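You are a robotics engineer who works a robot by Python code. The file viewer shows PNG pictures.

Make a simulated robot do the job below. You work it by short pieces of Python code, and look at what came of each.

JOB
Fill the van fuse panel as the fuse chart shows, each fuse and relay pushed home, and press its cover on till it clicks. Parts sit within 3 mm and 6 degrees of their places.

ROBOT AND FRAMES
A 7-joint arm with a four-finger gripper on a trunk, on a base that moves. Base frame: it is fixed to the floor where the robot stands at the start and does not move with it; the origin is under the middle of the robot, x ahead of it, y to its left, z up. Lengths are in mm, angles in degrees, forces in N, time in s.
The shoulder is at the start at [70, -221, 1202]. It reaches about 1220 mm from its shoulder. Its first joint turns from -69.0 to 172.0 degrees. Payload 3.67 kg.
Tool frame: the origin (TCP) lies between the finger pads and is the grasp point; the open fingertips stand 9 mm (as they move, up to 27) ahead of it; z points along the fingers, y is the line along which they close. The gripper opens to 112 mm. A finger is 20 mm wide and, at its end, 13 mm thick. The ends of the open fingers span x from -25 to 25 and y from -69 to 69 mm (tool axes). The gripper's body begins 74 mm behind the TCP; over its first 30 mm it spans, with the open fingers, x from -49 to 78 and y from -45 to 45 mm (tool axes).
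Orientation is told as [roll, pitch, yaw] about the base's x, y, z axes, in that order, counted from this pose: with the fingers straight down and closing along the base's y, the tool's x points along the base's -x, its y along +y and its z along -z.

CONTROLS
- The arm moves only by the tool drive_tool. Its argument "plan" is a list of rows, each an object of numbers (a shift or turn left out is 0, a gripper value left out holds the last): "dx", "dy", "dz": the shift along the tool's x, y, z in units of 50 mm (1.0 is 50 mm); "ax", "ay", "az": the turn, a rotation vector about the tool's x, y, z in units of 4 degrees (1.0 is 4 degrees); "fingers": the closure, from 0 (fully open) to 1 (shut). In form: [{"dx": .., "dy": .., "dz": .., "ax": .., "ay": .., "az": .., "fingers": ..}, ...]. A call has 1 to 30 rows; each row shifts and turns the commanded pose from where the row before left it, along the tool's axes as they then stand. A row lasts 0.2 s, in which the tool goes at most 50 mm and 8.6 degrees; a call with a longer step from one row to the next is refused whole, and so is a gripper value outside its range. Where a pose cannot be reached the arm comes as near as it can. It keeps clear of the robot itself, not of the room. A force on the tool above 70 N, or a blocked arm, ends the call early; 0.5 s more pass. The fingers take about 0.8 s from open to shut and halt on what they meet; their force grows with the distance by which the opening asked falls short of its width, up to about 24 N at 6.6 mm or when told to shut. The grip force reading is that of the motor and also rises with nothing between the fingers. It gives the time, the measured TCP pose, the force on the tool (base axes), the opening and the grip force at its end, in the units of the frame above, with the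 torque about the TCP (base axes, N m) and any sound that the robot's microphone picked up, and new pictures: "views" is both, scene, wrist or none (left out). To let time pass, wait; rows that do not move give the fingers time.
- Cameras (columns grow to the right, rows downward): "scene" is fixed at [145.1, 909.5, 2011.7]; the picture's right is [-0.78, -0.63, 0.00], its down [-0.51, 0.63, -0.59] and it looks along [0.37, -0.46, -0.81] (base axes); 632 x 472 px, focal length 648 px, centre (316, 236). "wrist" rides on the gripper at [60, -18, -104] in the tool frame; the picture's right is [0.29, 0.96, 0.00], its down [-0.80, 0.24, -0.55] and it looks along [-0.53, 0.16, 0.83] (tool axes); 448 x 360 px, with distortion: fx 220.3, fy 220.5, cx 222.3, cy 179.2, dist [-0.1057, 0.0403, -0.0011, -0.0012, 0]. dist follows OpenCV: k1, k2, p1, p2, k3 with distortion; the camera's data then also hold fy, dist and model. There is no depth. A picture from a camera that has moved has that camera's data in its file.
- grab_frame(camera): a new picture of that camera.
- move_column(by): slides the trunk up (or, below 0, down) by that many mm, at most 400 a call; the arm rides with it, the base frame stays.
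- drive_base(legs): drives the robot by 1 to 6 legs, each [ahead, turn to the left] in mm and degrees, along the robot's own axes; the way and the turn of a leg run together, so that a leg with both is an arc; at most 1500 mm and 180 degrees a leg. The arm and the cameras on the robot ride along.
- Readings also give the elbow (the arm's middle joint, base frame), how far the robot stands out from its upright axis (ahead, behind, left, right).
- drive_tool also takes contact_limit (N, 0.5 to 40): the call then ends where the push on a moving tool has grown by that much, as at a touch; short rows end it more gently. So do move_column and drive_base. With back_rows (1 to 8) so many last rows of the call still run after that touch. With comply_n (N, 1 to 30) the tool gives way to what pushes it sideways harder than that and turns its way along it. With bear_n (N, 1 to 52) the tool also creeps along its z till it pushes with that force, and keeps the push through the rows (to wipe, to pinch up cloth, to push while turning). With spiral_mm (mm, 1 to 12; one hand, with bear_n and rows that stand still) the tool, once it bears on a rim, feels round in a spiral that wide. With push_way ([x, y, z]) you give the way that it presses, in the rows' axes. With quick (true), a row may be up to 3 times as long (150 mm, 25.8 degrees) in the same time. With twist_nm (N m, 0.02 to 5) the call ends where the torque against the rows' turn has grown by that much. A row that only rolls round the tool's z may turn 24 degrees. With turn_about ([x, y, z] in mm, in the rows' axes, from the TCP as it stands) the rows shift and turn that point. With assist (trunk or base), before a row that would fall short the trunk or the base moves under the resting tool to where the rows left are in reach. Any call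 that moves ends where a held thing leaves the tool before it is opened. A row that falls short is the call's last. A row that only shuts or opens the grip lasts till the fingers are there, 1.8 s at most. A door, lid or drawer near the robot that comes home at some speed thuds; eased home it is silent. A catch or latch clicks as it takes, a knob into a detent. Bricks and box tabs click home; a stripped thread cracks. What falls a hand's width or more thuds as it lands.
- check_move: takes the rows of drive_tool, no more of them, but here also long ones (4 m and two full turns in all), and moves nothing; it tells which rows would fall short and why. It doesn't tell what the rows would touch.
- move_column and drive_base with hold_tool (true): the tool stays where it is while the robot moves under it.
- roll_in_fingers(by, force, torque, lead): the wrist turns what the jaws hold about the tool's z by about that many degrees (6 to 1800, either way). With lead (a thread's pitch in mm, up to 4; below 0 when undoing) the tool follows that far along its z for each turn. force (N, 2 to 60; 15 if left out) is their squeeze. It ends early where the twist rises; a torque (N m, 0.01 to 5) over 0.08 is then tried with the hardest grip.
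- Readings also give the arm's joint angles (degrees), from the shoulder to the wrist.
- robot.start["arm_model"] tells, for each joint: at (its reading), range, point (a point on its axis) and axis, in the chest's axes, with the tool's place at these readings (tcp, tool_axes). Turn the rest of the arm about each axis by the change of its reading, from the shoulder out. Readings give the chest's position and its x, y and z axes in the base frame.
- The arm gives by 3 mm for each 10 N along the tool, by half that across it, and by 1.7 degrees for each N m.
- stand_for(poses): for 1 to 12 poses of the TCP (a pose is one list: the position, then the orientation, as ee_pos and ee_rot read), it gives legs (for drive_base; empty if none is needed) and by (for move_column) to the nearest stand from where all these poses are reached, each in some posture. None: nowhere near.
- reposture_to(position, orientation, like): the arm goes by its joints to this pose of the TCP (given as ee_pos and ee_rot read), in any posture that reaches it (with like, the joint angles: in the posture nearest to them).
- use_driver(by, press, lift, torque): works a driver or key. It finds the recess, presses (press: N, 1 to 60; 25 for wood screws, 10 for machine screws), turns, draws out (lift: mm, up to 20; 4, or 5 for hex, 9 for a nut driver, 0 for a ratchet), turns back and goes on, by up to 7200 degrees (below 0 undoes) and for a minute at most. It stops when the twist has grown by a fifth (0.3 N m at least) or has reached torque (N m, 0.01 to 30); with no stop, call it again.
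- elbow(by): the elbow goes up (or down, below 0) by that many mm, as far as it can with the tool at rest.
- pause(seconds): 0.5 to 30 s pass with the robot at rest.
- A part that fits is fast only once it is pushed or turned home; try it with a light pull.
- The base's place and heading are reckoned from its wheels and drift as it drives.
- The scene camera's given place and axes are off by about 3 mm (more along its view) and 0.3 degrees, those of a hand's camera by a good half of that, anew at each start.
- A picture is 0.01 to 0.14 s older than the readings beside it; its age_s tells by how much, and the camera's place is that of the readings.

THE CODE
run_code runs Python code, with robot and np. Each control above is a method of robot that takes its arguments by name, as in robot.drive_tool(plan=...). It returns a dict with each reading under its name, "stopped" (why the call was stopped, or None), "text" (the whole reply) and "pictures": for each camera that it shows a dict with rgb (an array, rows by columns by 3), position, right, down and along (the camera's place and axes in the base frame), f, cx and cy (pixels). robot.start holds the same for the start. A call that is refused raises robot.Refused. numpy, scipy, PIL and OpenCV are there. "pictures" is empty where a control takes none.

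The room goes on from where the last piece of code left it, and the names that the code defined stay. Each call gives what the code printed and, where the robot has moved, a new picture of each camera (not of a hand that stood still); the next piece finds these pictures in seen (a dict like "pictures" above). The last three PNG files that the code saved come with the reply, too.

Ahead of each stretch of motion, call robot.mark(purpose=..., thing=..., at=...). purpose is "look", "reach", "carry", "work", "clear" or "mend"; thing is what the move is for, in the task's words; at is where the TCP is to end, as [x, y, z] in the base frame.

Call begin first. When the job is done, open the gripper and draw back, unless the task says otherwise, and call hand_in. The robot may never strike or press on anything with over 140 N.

Request:
begin()

```text
The code runs in /workdir/runs/start0.
time: 0.0
ee_pos: [504.9, 187.0, 1165.0]
ee_rot: [0.0, 0.0, 0.0]
wrist_force: [-0.2, -0.4, 0.0]
torque: [-0.01, -0.04, -0.01]
grip_width: 112.1
gripper_force: 0.1
joint angles: [155.7, -4.5, 49.8, 111.5, -20.2, -50.8, 61.1]
elbow: [302.4, -151.2, 1664.4]
trunk travel left (down, up): [-650.0, 190.0]
robot x, y, heading: [-2.2, 1.6, -0.2]
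stands out: [570.0, 280.0, 300.0, 300.0]
chest position: [0.7, -0.1, 1202.4]
chest axes: [[1.0, 0.0, -0.0001], [0.0, 1.0, 0.0001], [0.0001, -0.0001, 1.0]]
at 0 s; pictures: scene, wrist
```

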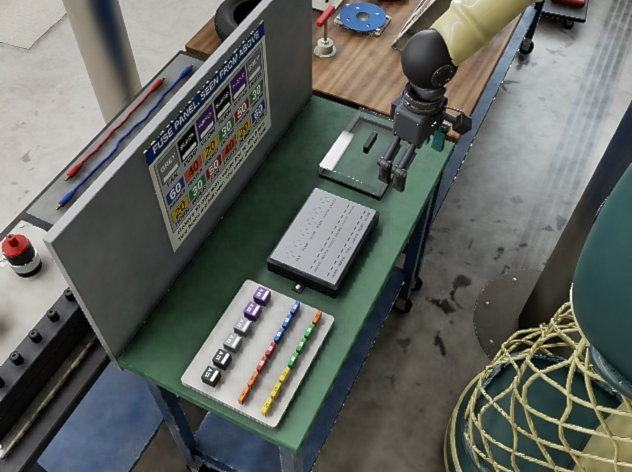

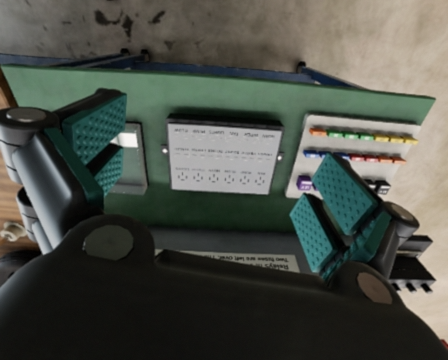

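```python
import cv2, json
from PIL import Image
print(robot.start.keys())
for k,v in robot.start.items():
    if k!='pictures': print(k, v)
P=robot.start['pictures']
for c in P:
    print(c,{k:v for k,v in P[c].items() if k!='rgb'})
def up(img,box,s,name):
    x0,y0,x1,y1=box
    im=Image.fromarray(img[y0:y1,x0:x1]).resize(((x1-x0)*s,(y1-y0)*s),Image.LANCZOS); im.save(name)
up(P['scene']['rgb'],(130,10,290,260),5,'a.png')
up(P['scene']['rgb'],(170,100,420,440),4,'b.png')
up(P['wrist']['rgb'],(0,0,448,360),3,'c.png')
```

```text
dict_keys(['stopped', 'text', 'time', 'ee_pos', 'ee_rot', 'wrist_force', 'torque', 'grip_width', 'gripper_force', 'joint angles', 'elbow', 'trunk travel left (down, up)', 'robot x, y, heading', 'stands out', 'chest position', 'chest axes', 'pictures', 'arm_model'])
stopped None
text time: 0.0
ee_pos: [504.9, 187.0, 1165.0]
ee_rot: [0.0, 0.0, 0.0]
wrist_force: [-0.2, -0.4, 0.0]
torque: [-0.01, -0.04, -0.01]
grip_width: 112.1
gripper_force: 0.1
joint angles: [155.7, -4.5, 49.8, 111.5, -20.2, -50.8, 61.1]
elbow: [302.4, -151.2, 1664.4]
trunk travel left (down, up): [-650.0, 190.0]
robot x, y, heading: [-2.2, 1.6, -0.2]
stands out: [570.0, 280.0, 300.0, 300.0]
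chest position: [0.7, -0.1, 1202.4]
chest axes: [[1.0, 0.0, -0.0001], [0.0, 1.0, 0.0001], [0.0001, -0.0001, 1.0]]
time 0.0
ee_pos [504.9, 187.0, 1165.0]
ee_rot [0.0, 0.0, 0.0]
wrist_force [-0.2, -0.4, 0.0]
torque [-0.01, -0.04, -0.01]
grip_width 112.1
gripper_force 0.1
joint angles [155.7, -4.5, 49.8, 111.5, -20.2, -50.8, 61.1]
elbow [302.4, -151.2, 1664.4]
trunk travel left (down, up) [-650.0, 190.0]
robot x, y, heading [-2.2, 1.6, -0.2]
stands out [570.0, 280.0, 300.0, 300.0]
chest position [0.7, -0.1, 1202.4]
chest axes [[1.0, 0.0, -0.0001], [0.0, 1.0, 0.0001], [0.0001, -0.0001, 1.0]]
arm_model {'at': [155.75, -4.54, 49.77, 111.51, -20.15, -50.84, 61.13], 'range': [[-66.0, 170.0], [-23.0, 147.0], [-147.0, 147.0], [2.0, 144.0], [-164.0, 164.0], [-115.0, 115.0], [-172.0, 172.0]], 'point': [[69.8, -136.1, 0.1], [69.8, -221.4, 0.1], [133.7, -209.0, 141.9], [303.3, -152.3, 461.0], [382.4, -35.1, 390.7], [504.7, 186.5, 184.6], [504.7, 186.5, 129.6]], 'axis': [[0.0, -1.0, 0.0001], [0.9118, 0.0, -0.4107], [0.4094, 0.0792, 0.9089], [-0.7171, 0.6439, 0.2669], [0.3746, 0.679, -0.6314], [0.8757, -0.4829, 0.0003], [0.0003, 0.0, -1.0]], 'slides': [False, False, False, False, False, False, False], 'tcp': [504.7, 186.5, -36.9], 'tool_axes': [[-1.0, 0.0001, -0.0003], [0.0001, 1.0, 0.0], [0.0003, 0.0, -1.0]]}
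scene {'position': array([ 145.1,  909.5, 2011.7]), 'right': array([-0.7766, -0.63  ,  0.    ]), 'down': array([-0.5075,  0.6256, -0.5925]), 'along': array([ 0.3733, -0.4601, -0.8056]), 'f': 648.4, 'cx': 316.0, 'cy': 236.0, 'age_s': 0.045}
wrist {'position': array([ 445.5,  167.7, 1268.9]), 'right': array([-2.879e-01,  9.576e-01,  2.000e-04]), 'down': array([0.7972, 0.2396, 0.5542]), 'along': array([ 0.5307,  0.1598, -0.8323]), 'f': 220.3, 'cx': 222.3, 'cy': 179.2, 'fy': 220.5, 'dist': array([-0.1057,  0.0403, -0.0011, -0.0012,  0.    ]), 'model': 'radial', 'age_s': 0.027}
at 0 s; pictures: a.png, b.png, c.png
```

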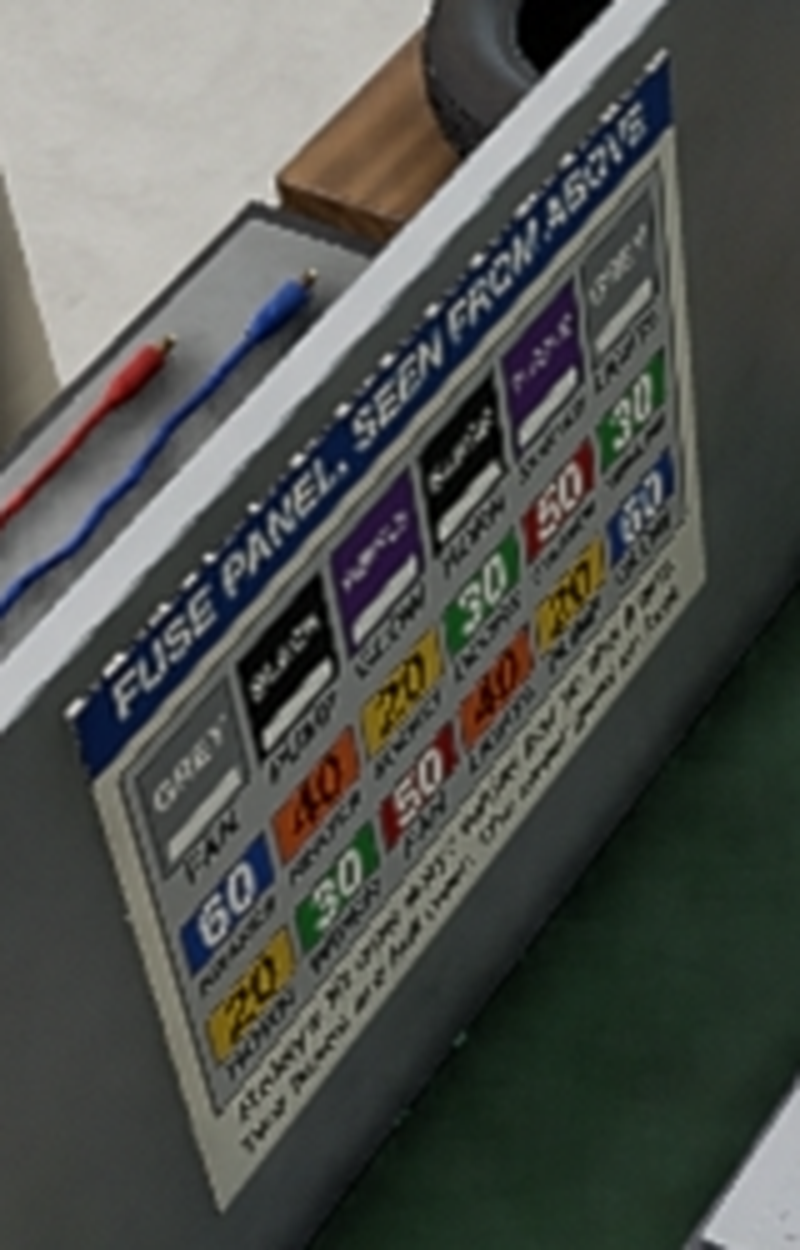

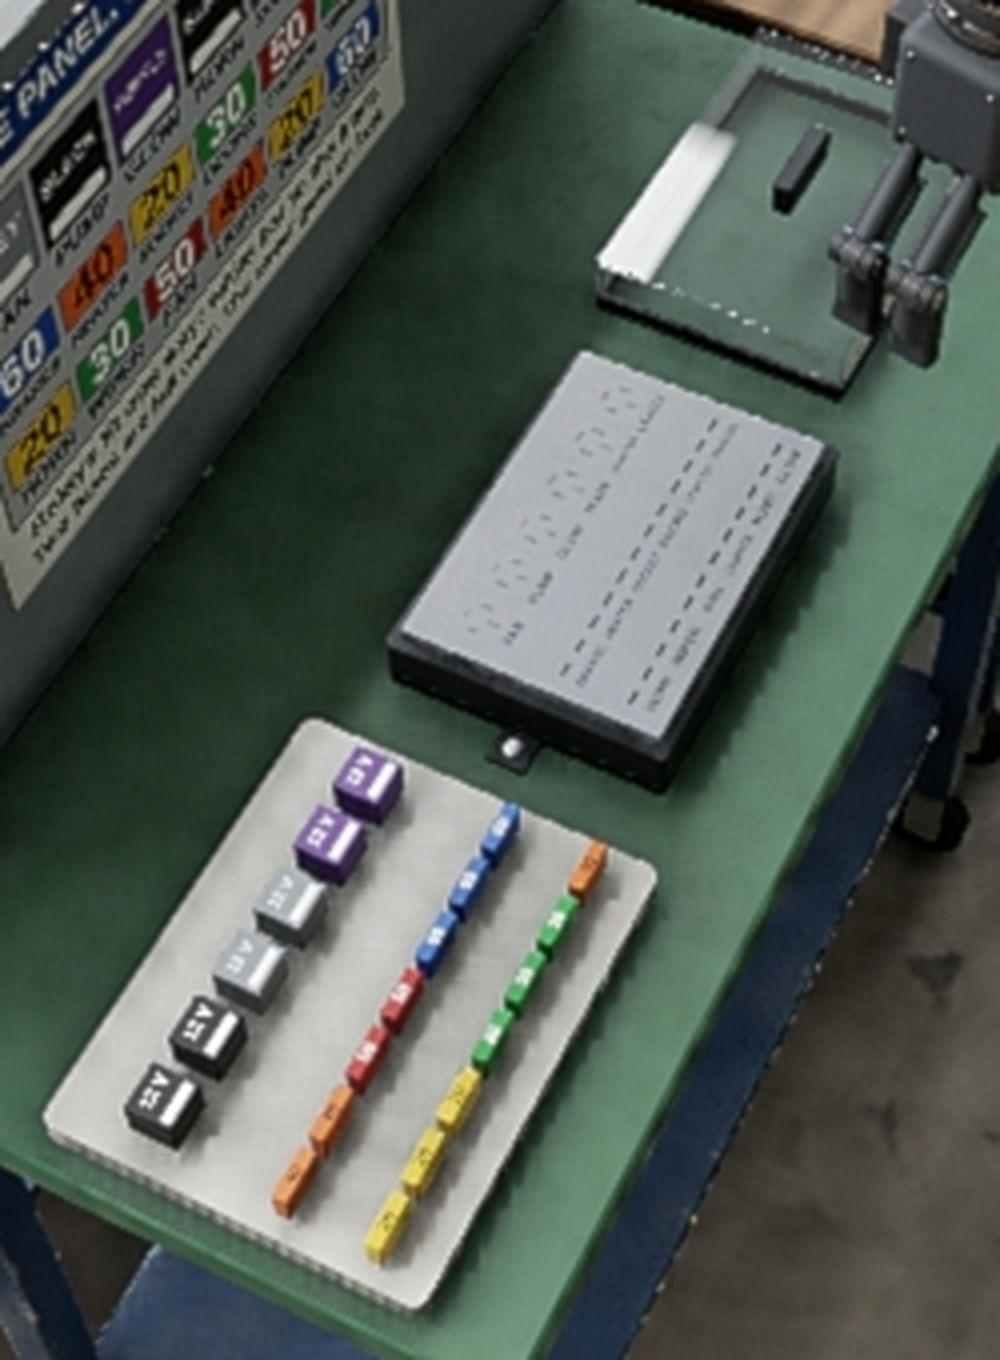

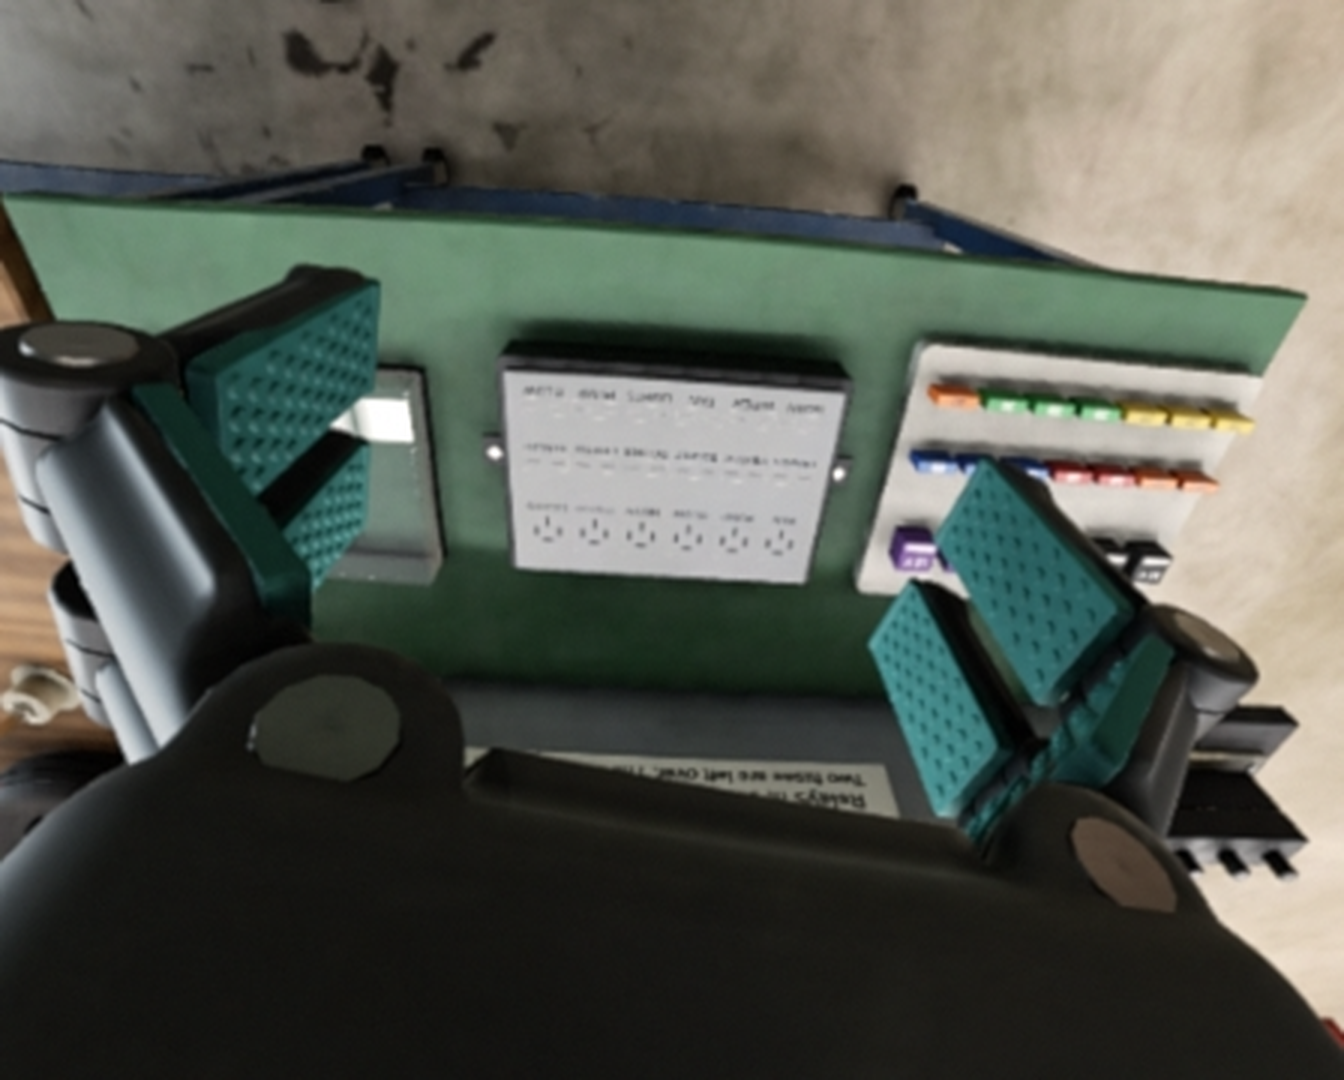

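```python
from scipy.spatial.transform import Rotation as Rot
from scipy.optimize import least_squares
def camR(c): return np.array([c['right'],c['down'],c['along']])
def proj(c,X):
    X=np.atleast_2d(np.asarray(X,float)); p=(X-c['position'])@camR(c).T
    x=p[:,0]/p[:,2]; y=p[:,1]/p[:,2]
    if 'dist' in c:
        k1,k2,p1,p2,k3=c['dist']; r2=x*x+y*y; d=1+k1*r2+k2*r2*r2+k3*r2**3
        x,y=x*d+2*p1*x*y+p2*(r2+2*x*x), y*d+p1*(r2+2*y*y)+2*p2*x*y
    return np.stack([c['f']*x+c['cx'],c.get('fy',c['f'])*y+c['cy']],1)
def ray(c,uv):
    uv=np.atleast_2d(np.asarray(uv,float))
    K=np.array([[c['f'],0,c['cx']],[0,c.get('fy',c['f']),c['cy']],[0,0,1]])
    n=cv2.undistortPointsIter(uv.reshape(-1,1,2),K,np.array(c.get('dist',np.zeros(5)),float),None,None,(3,50,1e-9)).reshape(-1,2)
    d=np.c_[n,np.ones(len(n))]@camR(c)
    return d/np.linalg.norm(d,axis=1,keepdims=True)
def onz(c,uv,z):
    d=ray(c,uv); t=(z-c['position'][2])/d[:,2]; return c['position']+d*t[:,None]
def tri(obs):
    A=np.zeros((3,3));b=np.zeros(3)
    for c,uv in obs:
        d=ray(c,uv)[0]; M=np.eye(3)-np.outer(d,d); A+=M; b+=M@c['position']
    X=np.linalg.solve(A,b)
    return X,[np.round(proj(c,X)[0]-uv,1) for c,uv in obs]
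S0=P['scene'];W0=P['wrist']
fr=[robot.grab_frame(camera='scene') for i in range(8)]
print(fr[0].keys())
ims=np.array([f['pictures']['scene']['rgb'] for f in fr]).astype(float)
print(ims.std(0).mean())
Savg=ims.mean(0)
def sb(u,v): return np.array([170+u/4-0.5,100+v/4-0.5])
def wc(u,v): return np.array([u/3-.5,v/3-.5])
for n,a,b in [('p far-right',sb(584,351),wc(517,568)),('p far-left',sb(399,630),wc(806,582)),('p near-left',sb(655,741),wc(844,391)),('p near-right',sb(825,444),wc(503,370)),('screw',sb(512,747),wc(839,473)),('orange',sb(590,862),wc(954,398)),('purple',sb(368,775),wc(912,555)),('black',sb(163,1095),wc(1152,568)),('yellow',sb(387,1220),wc(1232,424)),('table corner',np.array([296,451.]),wc(1305,296))]:
    print(n,tri([(S0,a),(W0,b)]))
src=np.float32([[130+68/5,10+712/5],[130+668/5,10+50/5],[130+706/5,10+580/5],[130+222/5,10+1212/5]])-0.5
H=cv2.getPerspectiveTransform(src,np.float32([[0,0],[1200,0],[1200,800],[0,800]]))
Image.fromarray(cv2.warpPerspective(Savg.astype(np.uint8),H,(1200,820),flags=cv2.INTER_CUBIC)).save('a.png')
```

```text
dict_keys(['stopped', 'text', 'taken', 'pictures'])
0.6892522011831862
p far-right (array([768.90092547, 141.77902405, 857.27416965]), [array([0.2, 0.5]), array([-0.2,  0.4])])
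p far-left (array([717.19119756, 360.61249238, 861.14568036]), [array([0.9, 1.3]), array([-0.6,  1.4])])
p near-left (array([567.81156975, 325.36398506, 855.77286014]), [array([1.7, 1.4]), array([-0.5,  2.3])])
p near-right (array([618.58736193, 105.80114629, 852.16526061]), [array([1. , 0.9]), array([-0.3,  1.6])])
screw (array([637.68058873, 361.1851602 , 824.08851005]), [array([1.2, 1.3]), array([-0.5,  1.6])])
orange (array([550.19207051, 401.28968639, 852.35126244]), [array([1.7, 1.3]), array([-0.6,  2.2])])
purple (array([673.81275093, 434.83013772, 852.71216847]), [array([0.9, 1.1]), array([-0.4,  1.2])])
black (array([625.96950283, 631.59813533, 859.56253862]), [array([1.6, 1.7]), array([-0.7,  1.8])])
yellow (array([503.70334479, 608.51698801, 853.7769131 ]), [array([1.9, 1.4]), array([-0.8,  2.1])])
table corner (array([414.29174306, 629.53638511, 812.89725916]), [array([2.3, 1.2]), array([-1. ,  2.4])])
at 0 s; pictures: a.png
```

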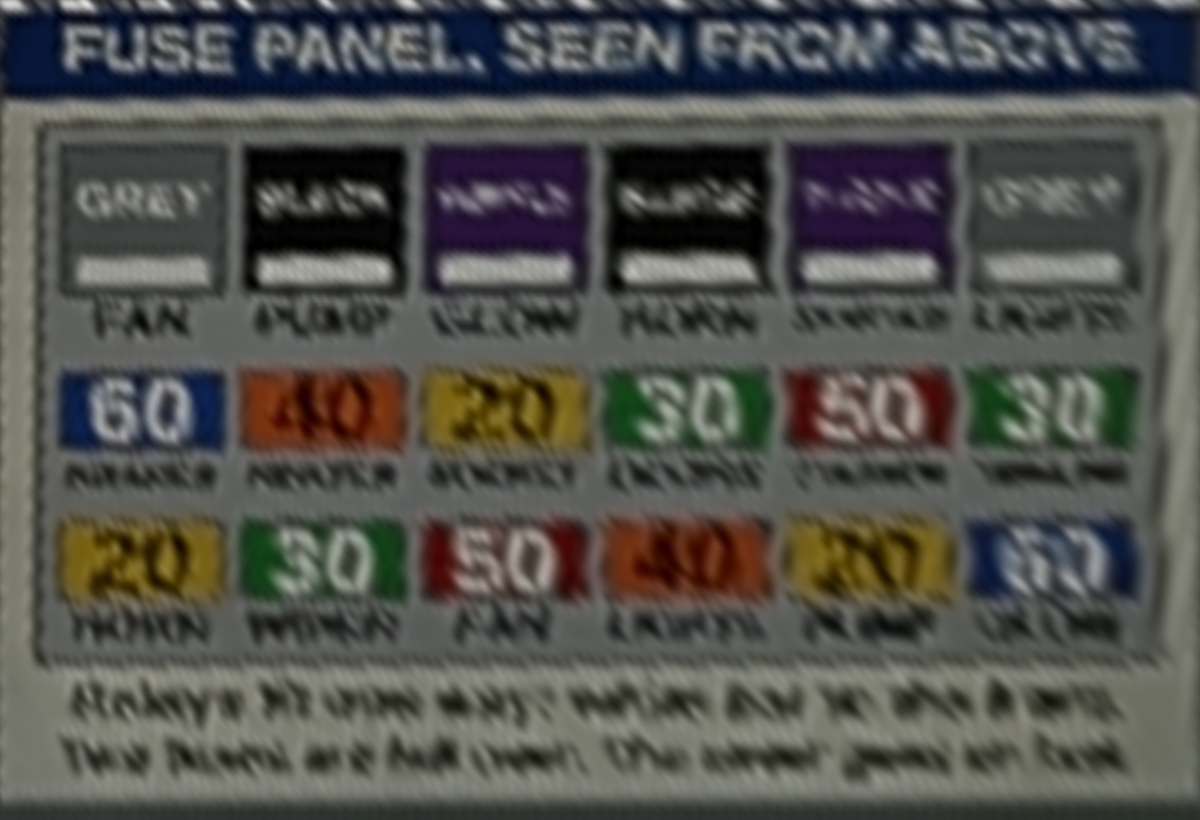

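```python
R0=np.diag([-1.,1,-1])
def Rof(rpy): return Rot.from_euler('xyz',rpy,degrees=True).as_matrix()@R0
def rpyof(R): return Rot.from_matrix(R@R0.T).as_euler('xyz',degrees=True)
st=robot.start
Rt=Rof(st['ee_rot']); pt=np.array(st['ee_pos'])
print('cam in tool',Rt.T@(W0['position']-pt), camR(W0)@Rt)
fr=[robot.grab_frame(camera='wrist') for i in range(6)]
Wavg=np.mean([f['pictures']['wrist']['rgb'] for f in fr],0).astype(np.uint8)
print({k:v for k,v in fr[0]['pictures']['wrist'].items() if k!='rgb'}, fr[0]['taken'])
im=cv2.resize(Wavg,None,fx=3,fy=3,interpolation=cv2.INTER_CUBIC)
for y in(-56,56):
  for x in(-25,-5,5,25):
    for z in(9,-27):
        u,v=(proj(W0,pt+Rt@np.array([x,y,z]))[0]+.5)*3
        cv2.circle(im,(int(u),int(v)),4,(255,0,0) if z>0 else (255,255,0),-1)
Image.fromarray(im).save('a.png')
def ortho(c,img,z,org,yaw,ur,vr,s):
    # picture: left = +u , up = +v
    a=np.radians(yaw); V=np.array([np.cos(a),np.sin(a),0]); U=np.array([-np.sin(a),np.cos(a),0])
    us=ur[1]-(np.arange(int((ur[1]-ur[0])*s))+.5)/s; vs=vr[1]-(np.arange(int((vr[1]-vr[0])*s))+.5)/s
    uu,vv=np.meshgrid(us,vs)
    X=np.array([org[0],org[1],z])+uu[...,None]*U+vv[...,None]*V
    m=proj(c,X.reshape(-1,3)).reshape(uu.shape+(2,)).astype(np.float32)
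    return cv2.remap(img,m[...,0],m[...,1],cv2.INTER_CUBIC)
Image.fromarray(ortho(S0,Savg.astype(np.uint8),856,(668,233),13.2,(-400,450),(-160,240),1.8)).save('b.png')
Image.fromarray(ortho(W0,Wavg,856,(668,233),13.2,(-400,450),(-160,240),1.8)).save('c.png')
```

```text
cam in tool [  59.4  -19.3 -103.9] [[ 2.879e-01  9.576e-01 -2.000e-04]
 [-7.972e-01  2.396e-01 -5.542e-01]
 [-5.307e-01  1.598e-01  8.323e-01]]
{'position': array([ 445.5,  167.7, 1268.9]), 'right': array([-2.879e-01,  9.576e-01,  2.000e-04]), 'down': array([0.7972, 0.2396, 0.5542]), 'along': array([ 0.5307,  0.1598, -0.8323]), 'f': 220.3, 'cx': 222.3, 'cy': 179.2, 'fy': 220.5, 'dist': array([-0.1057,  0.0403, -0.0011, -0.0012,  0.    ]), 'model': 'radial', 'age_s': 0.027}
at 0 s; pictures: a.png, b.png, c.png
```

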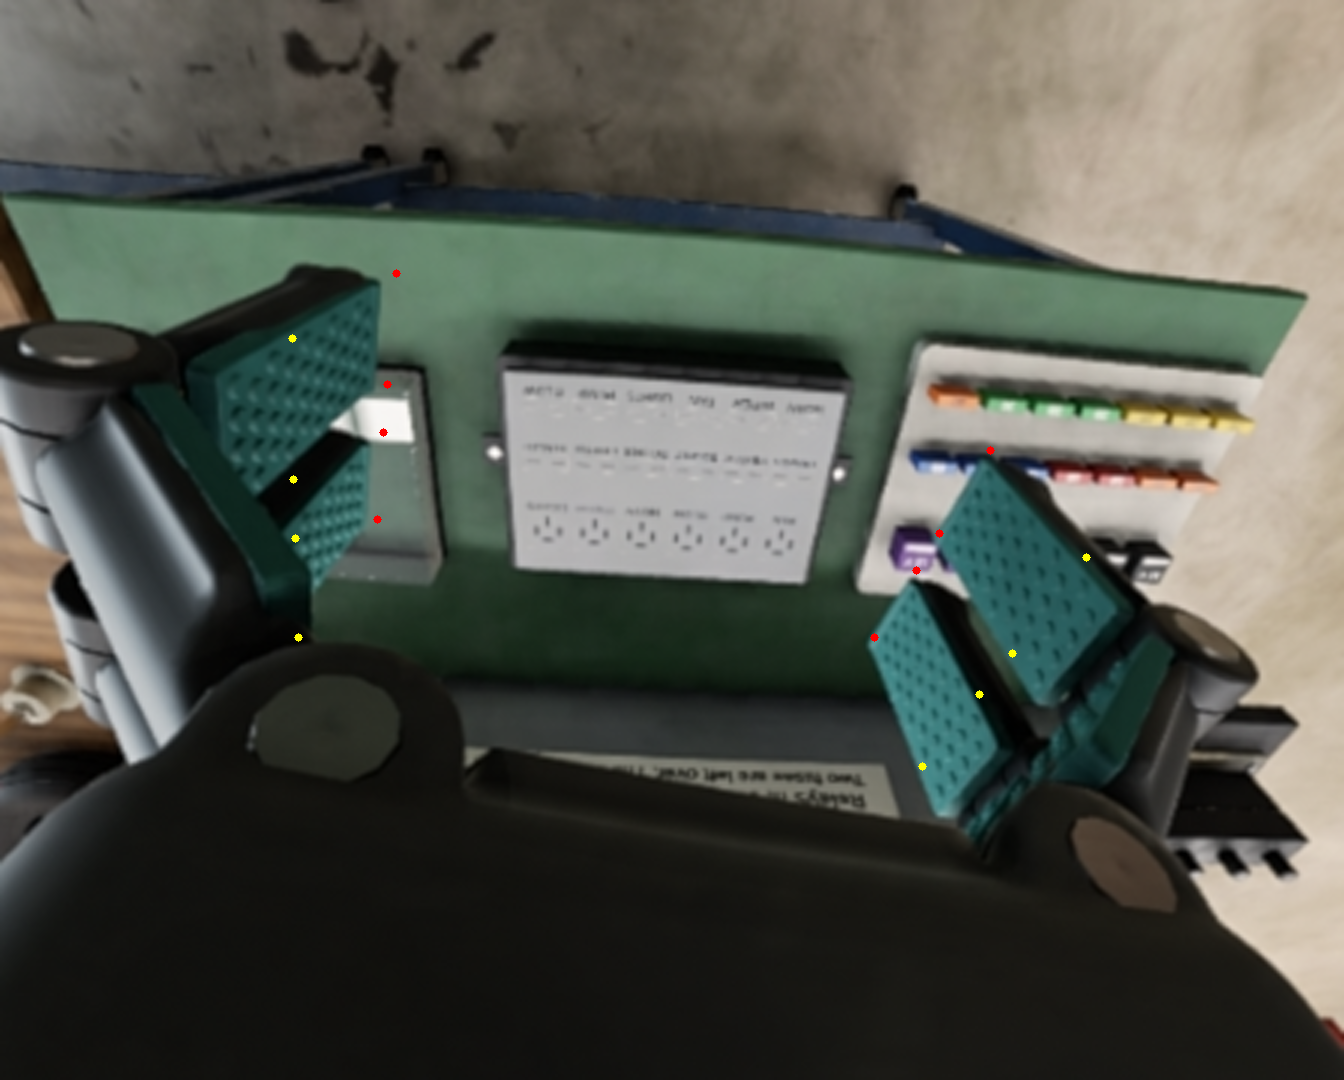

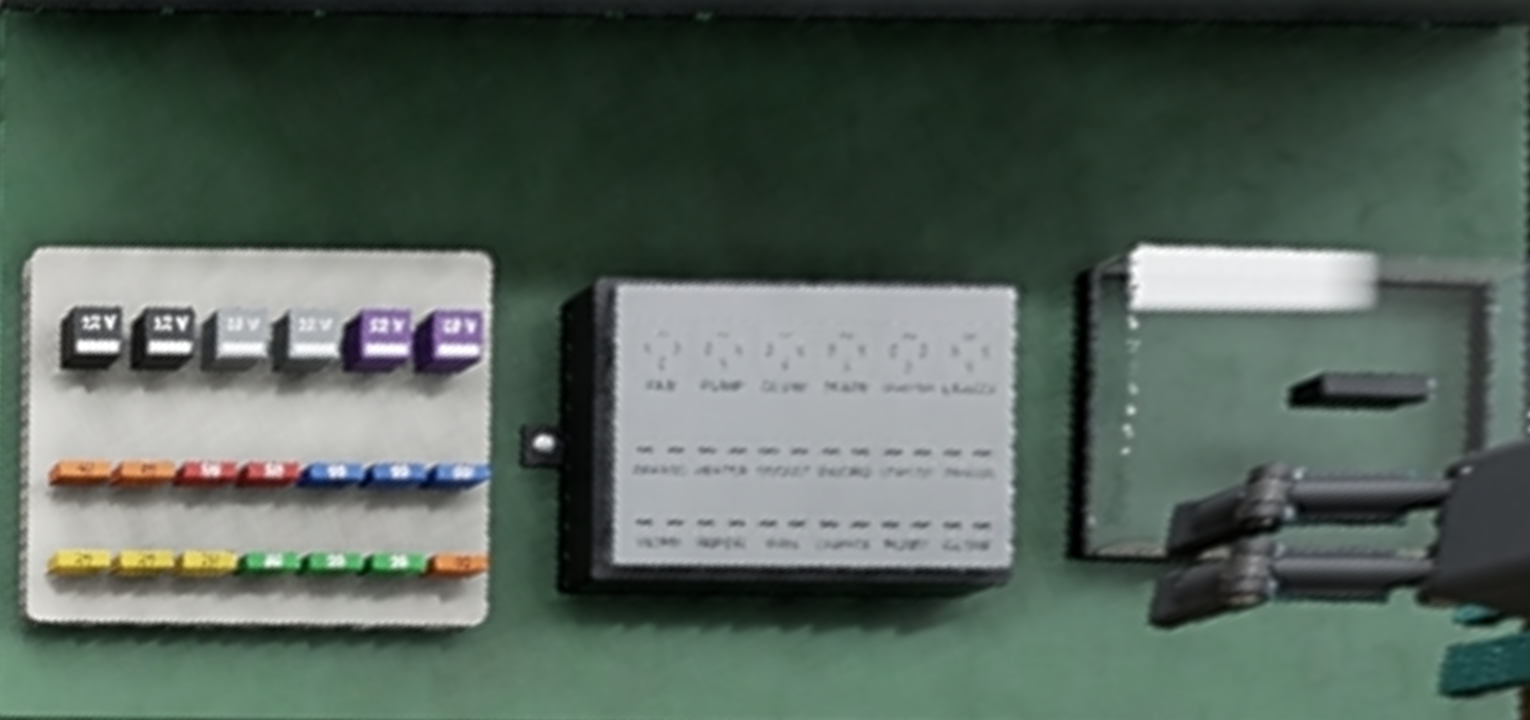

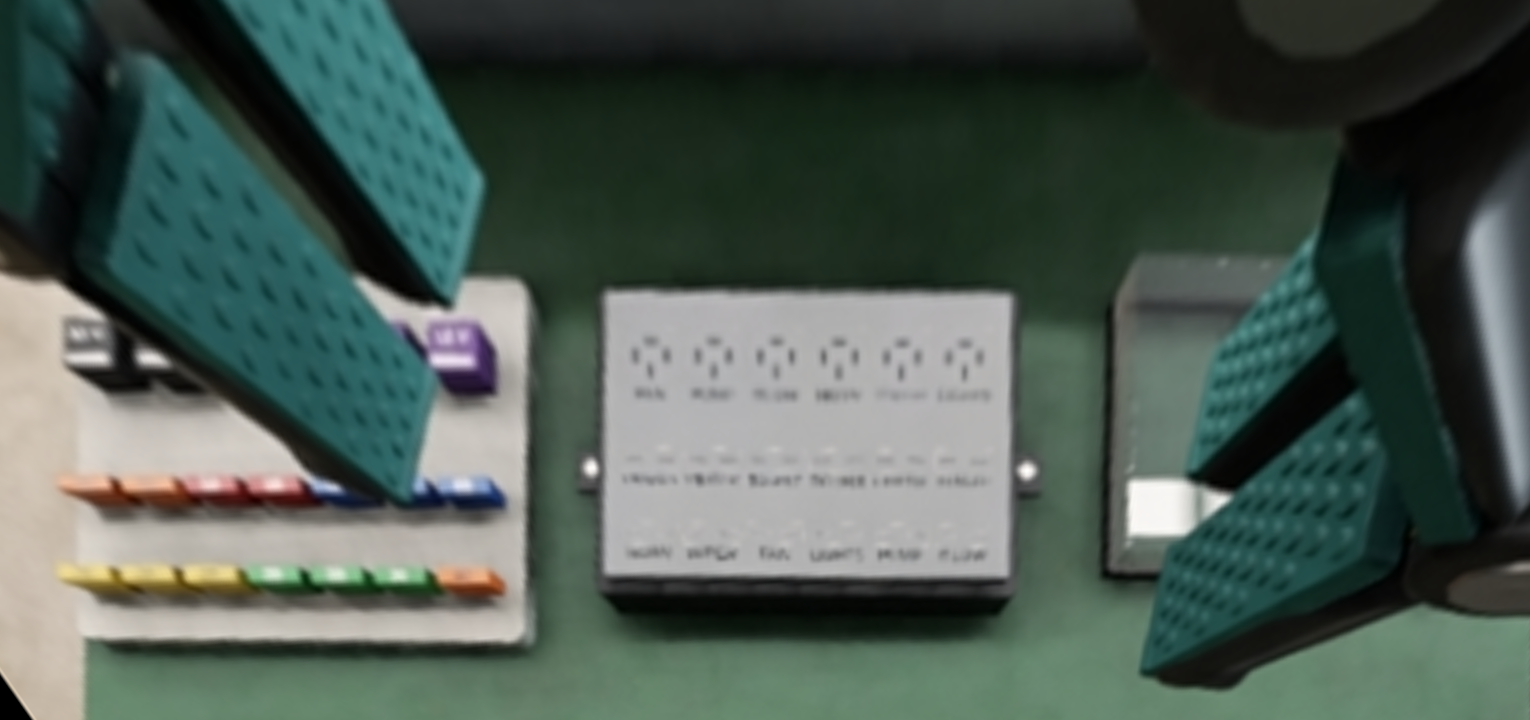

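```python
from scipy.spatial.transform import Slerp
YAW=13.2
def UV(yaw):
    a=np.radians(yaw); return np.array([-np.sin(a),np.cos(a),0]),np.array([np.cos(a),np.sin(a),0])
Z=np.array([0,0,1.])
def Rgrip(yaw,tilt):
    U,V=UV(yaw); t=np.radians(tilt)
    x=-U*np.cos(t)-Z*np.sin(t); z=U*np.sin(t)-Z*np.cos(t); return np.array([x,np.cross(z,x),z]).T
def rows_from(p,R,poses,fing=None):
    rows=[]
    for i,(q,Q) in enumerate(poses):
        d=R.T@(q-p)/50; a=np.degrees(Rot.from_matrix(R.T@Q).as_rotvec())/4
        r=dict(dx=float(d[0]),dy=float(d[1]),dz=float(d[2]),ax=float(a[0]),ay=float(a[1]),az=float(a[2]))
        if fing is not None and fing[i] is not None: r['fingers']=float(fing[i])
        rows.append(r); p,R=q,Q
    return rows
U,V=UV(YAW); O=np.array([668,233,0.])
Rg=Rgrip(YAW,25); print(rpyof(Rg))
tests=[(O+Z*960,Rgrip(YAW,5)),(O+U*330+V*52+Z*880,Rg),(O+U*335+V*-82+Z*880,Rg),(O+U*-110+V*45+Z*890,Rg),(O+U*-110+V*-50+Z*890,Rg),(O+U*-290+V*0+Z*900,Rgrip(YAW,0))]
for k in range(1,7):
    r=robot.check_move(plan=rows_from(pt,Rt,tests[:k])); print(k,r['text'])
print(r.keys())
for t in tests[1:3]: print(robot.stand_for(poses=[list(t[0])+list(rpyof(t[1]))])['text'])
```

```text
[  0.  -25.  103.2]
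1 every row is in reach
2 every row is in reach
3 every row is in reach
4 every row is in reach
5 every row is in reach
6 every row is in reach
dict_keys(['stopped', 'text', 'every row is in reach', 'pictures'])
legs: [[0.0, 26.6], [167.7, 0.0], [0.0, -26.6]]
by: 0.0
legs: [[0.0, -90.0], [-75.0, 0.0], [0.0, 90.0]]
by: 0.0
at 0 s; pictures: scene, wrist
```

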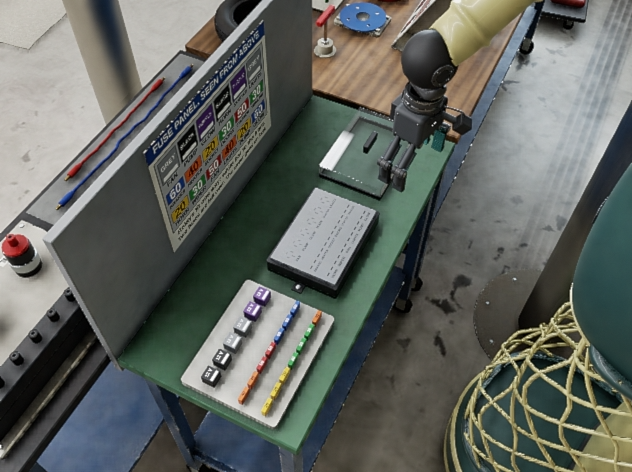

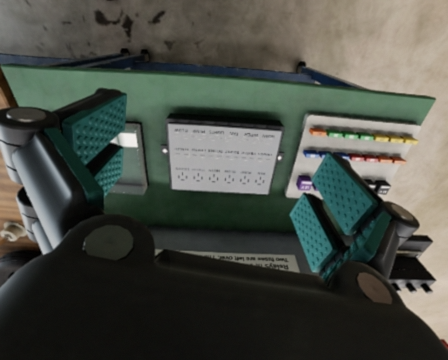

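```python
for ex in(0,20,40,60,80):
    for v in (52,-82):
        r=robot.check_move(plan=rows_from(pt,Rt,[tests[0],(O+U*(345+ex)+V*v+Z*875,Rg)])); print(ex,v,r['text'])
CT=np.array([59.4,-19.3,-103.9]); CR=camR(W0)@Rt
def fakecam(p,R):
    c=dict(W0); c['position']=p+R@CT; M=CR@R.T; c['right'],c['down'],c['along']=M; return c
def preview(p,R):
    c=fakecam(p,R); uu,vv=np.meshgrid(np.arange(448),np.arange(360))
    X=onz(c,np.c_[uu.ravel(),vv.ravel()],854); m=proj(S0,X).reshape(360,448,2).astype(np.float32)
    im=cv2.remap(Savg.astype(np.uint8),m[...,0],m[...,1],cv2.INTER_LINEAR)
    return im
ims=[preview(np.array([600,200,1030.]),Rgrip(55-90,0)),preview(np.array([655,250,960.]),Rgrip(YAW,0)),preview(np.array([660,310,940.]),Rgrip(YAW,8)),preview(O+U*230+V*40+Z*930,Rgrip(YAW,18))]
Image.fromarray(np.vstack([np.hstack(ims[:2]),np.hstack(ims[2:])])).save('a.png')
```

```text
0 52 would fall short: row 2 (row 2: joint 2 at its end (1 is at the shoulder); short by 13.0 mm and 1.0 degrees; no clear posture reaches the last pose from here; it does with the base 100.0 mm ahead and 0.0 to the left; it does with the tool turned by [3.0, -13.0, -6.0] degrees about the base axes; with assist the robot looks for a place from which the rows are in reach)
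0 -82 every row is in reach
20 52 would fall short: row 2 (row 2: joint 2 at its end (1 is at the shoulder); short by 35.0 mm and 2.0 degrees; no clear posture reaches the last pose from here; it does with the tool turned by [15.0, 3.0, 0.0] degrees about the base axes; with assist the robot looks for a place from which the rows are in reach)
20 -82 every row is in reach
40 52 would fall short: row 2 (row 2: joint 2 at its end (1 is at the shoulder); short by 58.0 mm and 2.0 degrees; no clear posture reaches the last pose from here; it does with the tool turned by [13.0, -7.0, -4.0] degrees about the base axes; with assist the robot looks for a place from which the rows are in reach)
40 -82 every row is in reach
60 52 would fall short: row 2 (row 2: joint 2 at its end (1 is at the shoulder); short by 79.0 mm and 4.0 degrees; no clear posture reaches the last pose from here; it does with the tool turned by [29.0, 7.0, 0.0] degrees about the base axes; with assist the robot looks for a place from which the rows are in reach)
60 -82 would fall short: row 2 (row 2: joint 2 at its end (1 is at the shoulder); short by 22.0 mm and 1.0 degrees; no clear posture reaches the last pose from here; it does with the tool turned by [8.0, 12.0, 4.0] degrees about the base axes; with assist the robot looks for a place from which the rows are in reach)
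80 52 would fall short: row 2 (row 2: joint 2 at its end (1 is at the shoulder); short by 102.0 mm and 4.0 degrees; no clear posture reaches the last pose from here; it does with the tool turned by [25.0, -14.0, -9.0] degrees about the base axes; with assist the robot looks for a place from which the rows are in reach)
80 -82 would fall short: row 2 (row 2: joint 2 at its end (1 is at the shoulder); short by 48.0 mm and 2.0 degrees; no clear posture reaches the last pose from here; it does with the tool turned by [15.0, 3.0, 0.0] degrees about the base axes; with assist the robot looks for a place from which the rows are in reach)
at 0 s; pictures: scene, wrist, a.png
```

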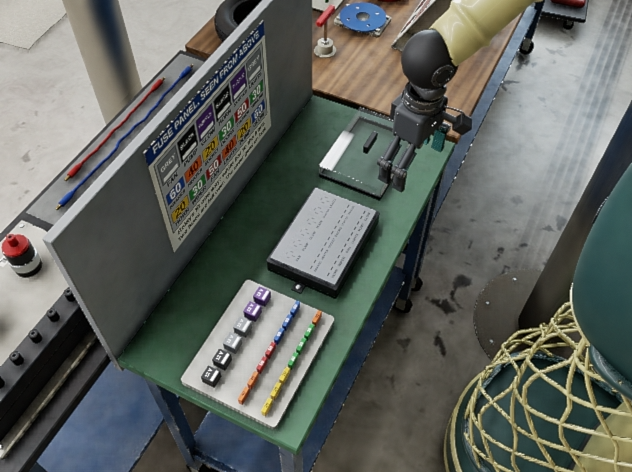

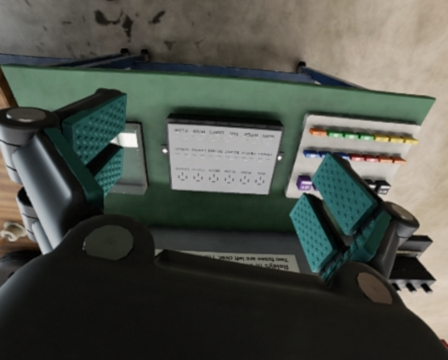

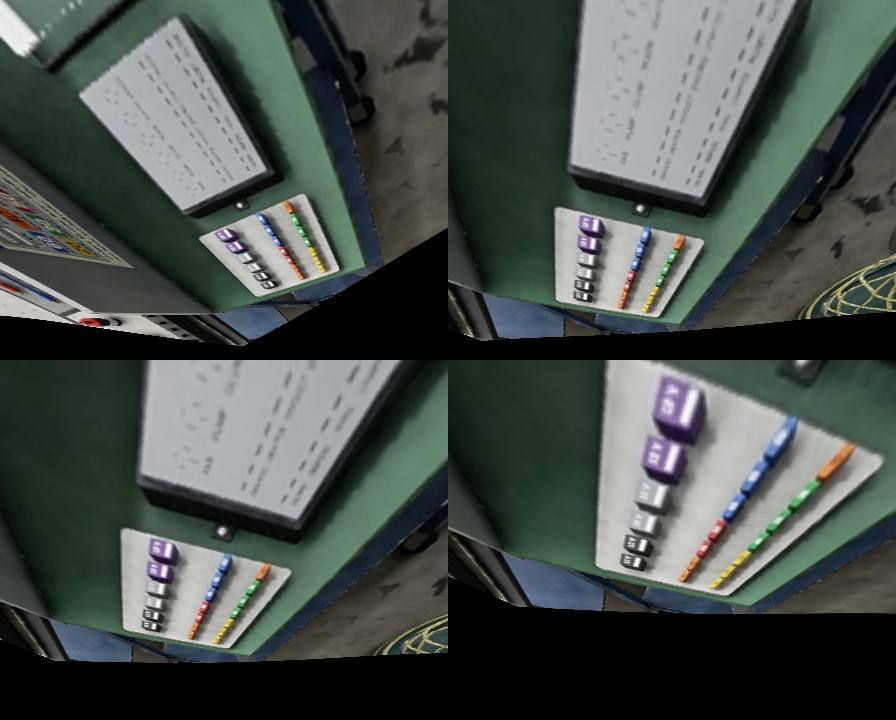

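```python
print(onz(S0,[(515,320),(473,315),(500,272),(520,365),(445,450),(470,360)],0))
for ang in (20,30):
    Q=Rot.from_euler('z',-ang,degrees=True).as_matrix()
    for tg in [(O+U*400+V*52+Z*875,Rg),(O+U*400+V*-82+Z*875,Rg),(O+U*345+V*52+Z*950,Rg),(O+U*-130+V*-50+Z*880,Rg),(O+U*-320+Z*880,Rgrip(YAW,0))]:
        r=robot.check_move(plan=rows_from(pt,Rt,[(Q@tests[0][0],Q@tests[0][1]),(Q@tg[0],Q@tg[1])])); print(ang,np.round(tg[0]),r['text'][:150])
up(Savg.astype(np.uint8),(400,100,632,472),3,'a.png')
```

```text
[[ 3.02887711e+02 -3.95537334e+02 -2.27373675e-13]
 [ 4.27963856e+02 -3.19862793e+02  0.00000000e+00]
 [ 4.44380208e+02 -5.39948538e+02  0.00000000e+00]
 [ 2.06090387e+02 -2.53429083e+02 -2.27373675e-13]
 [ 2.48176647e+02  1.48013711e+02  0.00000000e+00]
 [ 3.46064772e+02 -1.63417534e+02 -2.27373675e-13]]
20 [627. 634. 875.] every row is in reach
20 [497. 604. 875.] every row is in reach
20 [640. 581. 950.] every row is in reach
20 [649.  95. 880.] every row is in reach
20 [741. -79. 880.] every row is in reach
30 [627. 634. 875.] every row is in reach
30 [497. 604. 875.] every row is in reach
30 [640. 581. 950.] every row is in reach
30 [649.  95. 880.] every row is in reach
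30 [741. -79. 880.] every row is in reach
at 0 s; pictures: scene, wrist, a.png
```

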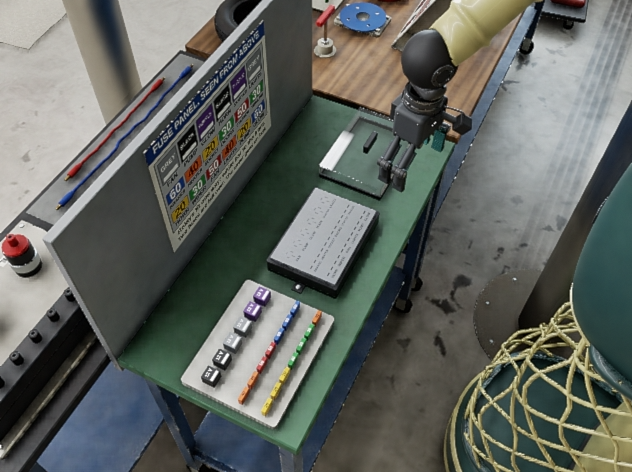

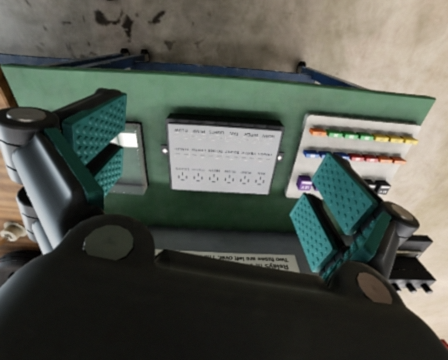

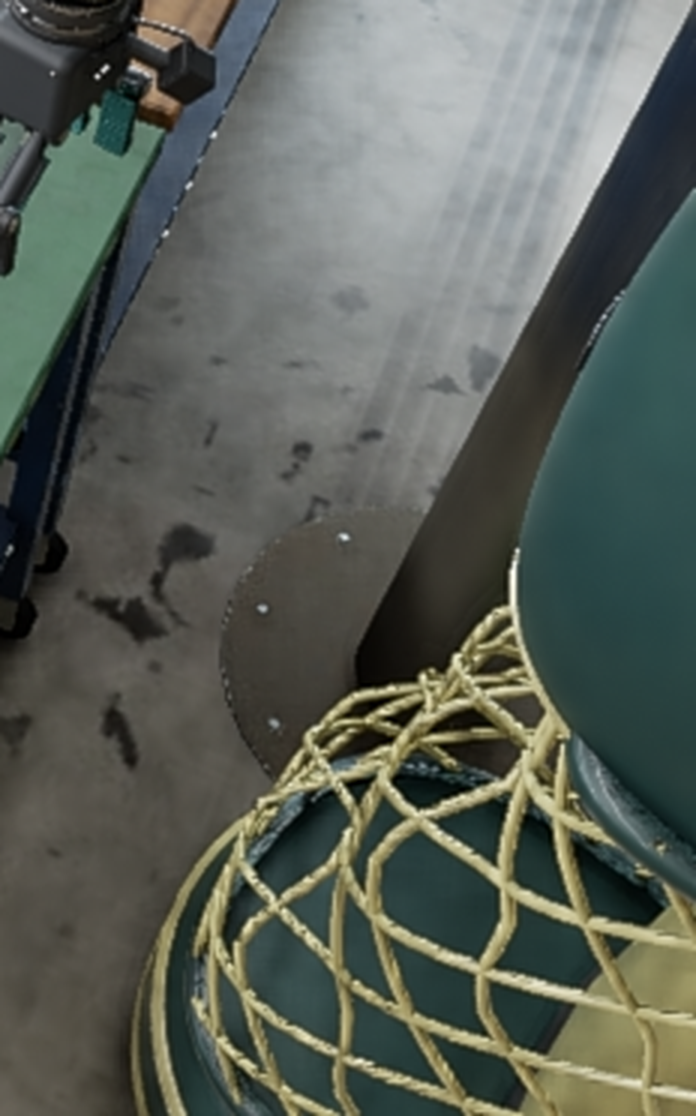

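```python
q=onz(S0,[(473,315),(480,290),(500,273),(530,269),(490,358),(478,340)],0)[:,:2]
s=least_squares(lambda x:np.linalg.norm(q-x[:2],axis=1)-x[2],[250,-450,200]); print('post foot',s.x)
LOG=[]
def show(r):
    print({k:r.get(k) for k in('stopped','time','ee_pos','ee_rot','wrist_force','torque','grip_width','gripper_force')})
robot.mark(purpose='reach',thing='grey relay (face the bench first)',at=[505,187,1165])
r=robot.drive_base(legs=[[0,22]],hold_tool=True); print(r['text'])
```

```text
post foot [ 230.07012407 -435.29044799  231.77497834]
time: 3.9
ee_pos: [506.7, 181.7, 1165.5]
ee_rot: [0.2, -0.1, -0.2]
wrist_force: [-0.1, 0.7, 0.0]
torque: [0.0, 0.04, 0.01]
grip_width: 112.1
gripper_force: 0.1
joint angles: [162.0, 7.7, 32.3, 123.0, -21.7, -47.3, 66.3]
elbow: [339.6, -158.2, 1690.2]
trunk travel left (down, up): [-650.0, 190.0]
robot x, y, heading: [-2.1, 4.3, 21.7]
stands out: [607.0, 280.0, 300.0, 358.0]
chest position: [1.1, 0.0, 1202.8]
chest axes: [[0.9305, 0.3663, -0.0002], [-0.3663, 0.9305, 0.0003], [0.0002, -0.0002, 1.0]]
at 4 s; pictures: scene, wrist
```

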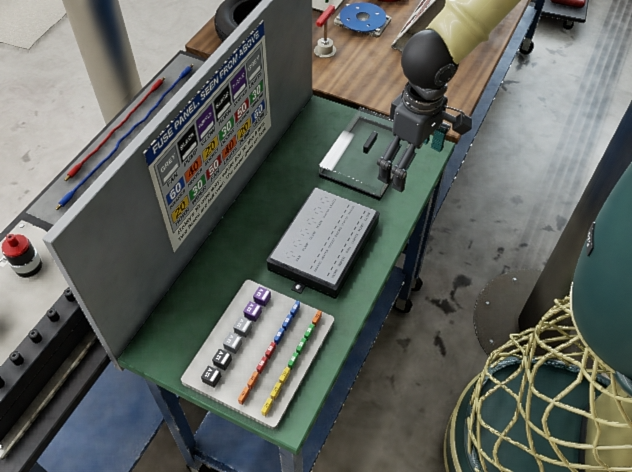

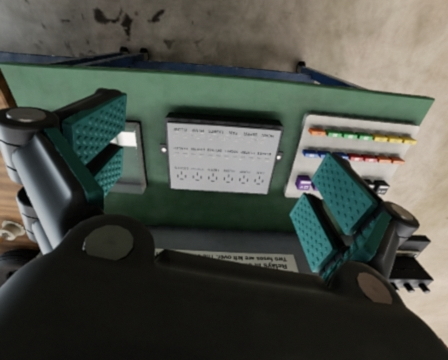

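```python
VIEWS=[]
last=r
def pose(r): return np.array(r['ee_pos'],float),Rof(r['ee_rot'])
def snap(name,n=4):
    fr=[robot.grab_frame(camera='wrist')['pictures']['wrist'] for i in range(n)]
    c=dict(fr[-1]); c['rgb']=np.mean([f['rgb'] for f in fr],0).round().astype(np.uint8)
    c['name']=name; c['p'],c['R']=pose(last); c['w']=last['grip_width']; c['cmd']=(CMD[0].copy(),CMD[1].copy()); c['F']=np.array(last['wrist_force'])
    VIEWS.append(c); return c
def caminfo(c):
    print(c['name'],'cam in tool',np.round(c['R'].T@(c['position']-c['p']),2),np.round(np.degrees(Rot.from_matrix(CR.T@(camR(c)@c['R'])).as_rotvec()),2),
      'read-cmd',np.round(c['p']-c['cmd'][0],2),np.round(np.degrees(Rot.from_matrix(c['R']@c['cmd'][1].T).as_rotvec()),2))
CMD=list(pose(last))
def plan_path(p,R,wps,blend=25,vmax=42,wmax=7.5,acc=16,v0=0,v1=0):
    """wps: [(pos,R),..]; rounded corners, eased speed. gives poses per row and progress (in way points)"""
    pts=[np.array(p,float)]+[np.array(w[0],float) for w in wps]; Rs=[R]+[w[1] for w in wps]; n=len(pts)
    dense=[pts[0]];par=[0.]
    for i in range(1,n):
        if i<n-1:
            la=np.linalg.norm(pts[i]-pts[i-1]); lb=np.linalg.norm(pts[i+1]-pts[i]); b=blend[i-1] if np.ndim(blend) else blend
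            fa=min(b/max(la,1e-6),.5); fb=min(b/max(lb,1e-6),.5)
            A=pts[i]+(pts[i-1]-pts[i])*fa; B=pts[i]+(pts[i+1]-pts[i])*fb
            s0,p0=dense[-1],par[-1]
            for t in np.linspace(0,1,40)[1:]: dense.append(s0+(A-s0)*t); par.append(p0+(i-fa-p0)*t)
            for t in np.linspace(0,1,30)[1:]: dense.append((1-t)**2*A+2*t*(1-t)*pts[i]+t*t*B); par.append((1-t)**2*(i-fa)+2*t*(1-t)*i+t*t*(i+fb))
        else:
            s0,p0=dense[-1],par[-1]
            for t in np.linspace(0,1,40)[1:]: dense.append(s0+(pts[i]-s0)*t); par.append(p0+(i-p0)*t)
    dense=np.array(dense);par=np.clip(np.array(par),0,n-1)
    sl=Slerp(np.arange(n),Rot.from_matrix(np.array(Rs))); rr=sl(par)
    dl=np.maximum(np.linalg.norm(np.diff(dense,axis=0),axis=1),np.degrees((rr[:-1].inv()*rr[1:]).magnitude())*vmax/wmax)+1e-9
    s=np.r_[0,np.cumsum(dl)]; L=s[-1]
    ss=np.linspace(0,L,600); mid=(ss[1:]+ss[:-1])/2
    v=np.minimum(vmax,np.minimum(np.sqrt(v0**2+2*acc*mid),np.sqrt(v1**2+2*acc*(L-mid)))); T=np.r_[0,np.cumsum(np.diff(ss)/v)]
    N=max(1,int(np.ceil(T[-1]))); sk=np.interp(np.arange(1,N+1)/N*T[-1],T,ss)
    P_=np.array([np.interp(sk,s,dense[:,j]) for j in range(3)]).T; pk=np.clip(np.interp(sk,s,par),0,n-1)
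    return [(P_[k],sl([pk[k]]).as_matrix()[0]) for k in range(N)],pk
def drive(poses,fing=None,**kw):
    global last
    rows=rows_from(CMD[0],CMD[1],poses,fing)
    last=robot.drive_tool(plan=rows,**kw); LOG.append(last['text'])
    if last['stopped']: CMD[:]=pose(last)
    else: CMD[:]=[np.array(poses[-1][0]),poses[-1][1]]
    return last
def fw(w): return float(np.clip(1-w/112,0,1))
c=snap('v1'); caminfo(c)
robot.mark(purpose='reach',thing='grey relay',at=[655,510,900])
ps,_=plan_path(*CMD,[(np.array([600,185,1030.]),Rgrip(55-90,0))])
r=drive(ps); print(r['text']); c=snap('v2'); caminfo(c)
up(c['rgb'],(0,0,448,360),3,'a.png')
```

```text
v1 cam in tool [  58.86  -17.15 -102.96] [-0.07  0.04  0.07] read-cmd [0. 0. 0.] [0. 0. 0.]
time: 6.4
ee_pos: [601.4, 184.4, 1030.8]
ee_rot: [0.1, 0.2, 54.5]
wrist_force: [0.7, 0.5, -0.3]
torque: [0.01, -0.02, -0.05]
grip_width: 112.1
gripper_force: 0.0
joint angles: [141.0, 14.2, 33.2, 117.0, -46.1, -44.2, 23.7]
elbow: [505.8, -154.7, 1576.2]
joints allow a turn about the tool's z of: [150.0, -210.0]
trunk travel left (down, up): [-650.0, 190.0]
robot x, y, heading: [-2.3, 4.3, 21.7]
stands out: [695.0, 280.0, 300.0, 415.0]
chest position: [0.7, 0.3, 1202.4]
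chest axes: [[0.9307, 0.3657, 0.0], [-0.3657, 0.9307, -0.0001], [0.0, 0.0001, 1.0]]
v2 cam in tool [  59.02  -18.32 -102.73] [0.06 0.09 0.15] read-cmd [ 1.4 -0.6  0.8] [-0.11  0.2  -0.5 ]
at 6 s; pictures: scene, wrist, a.png
```

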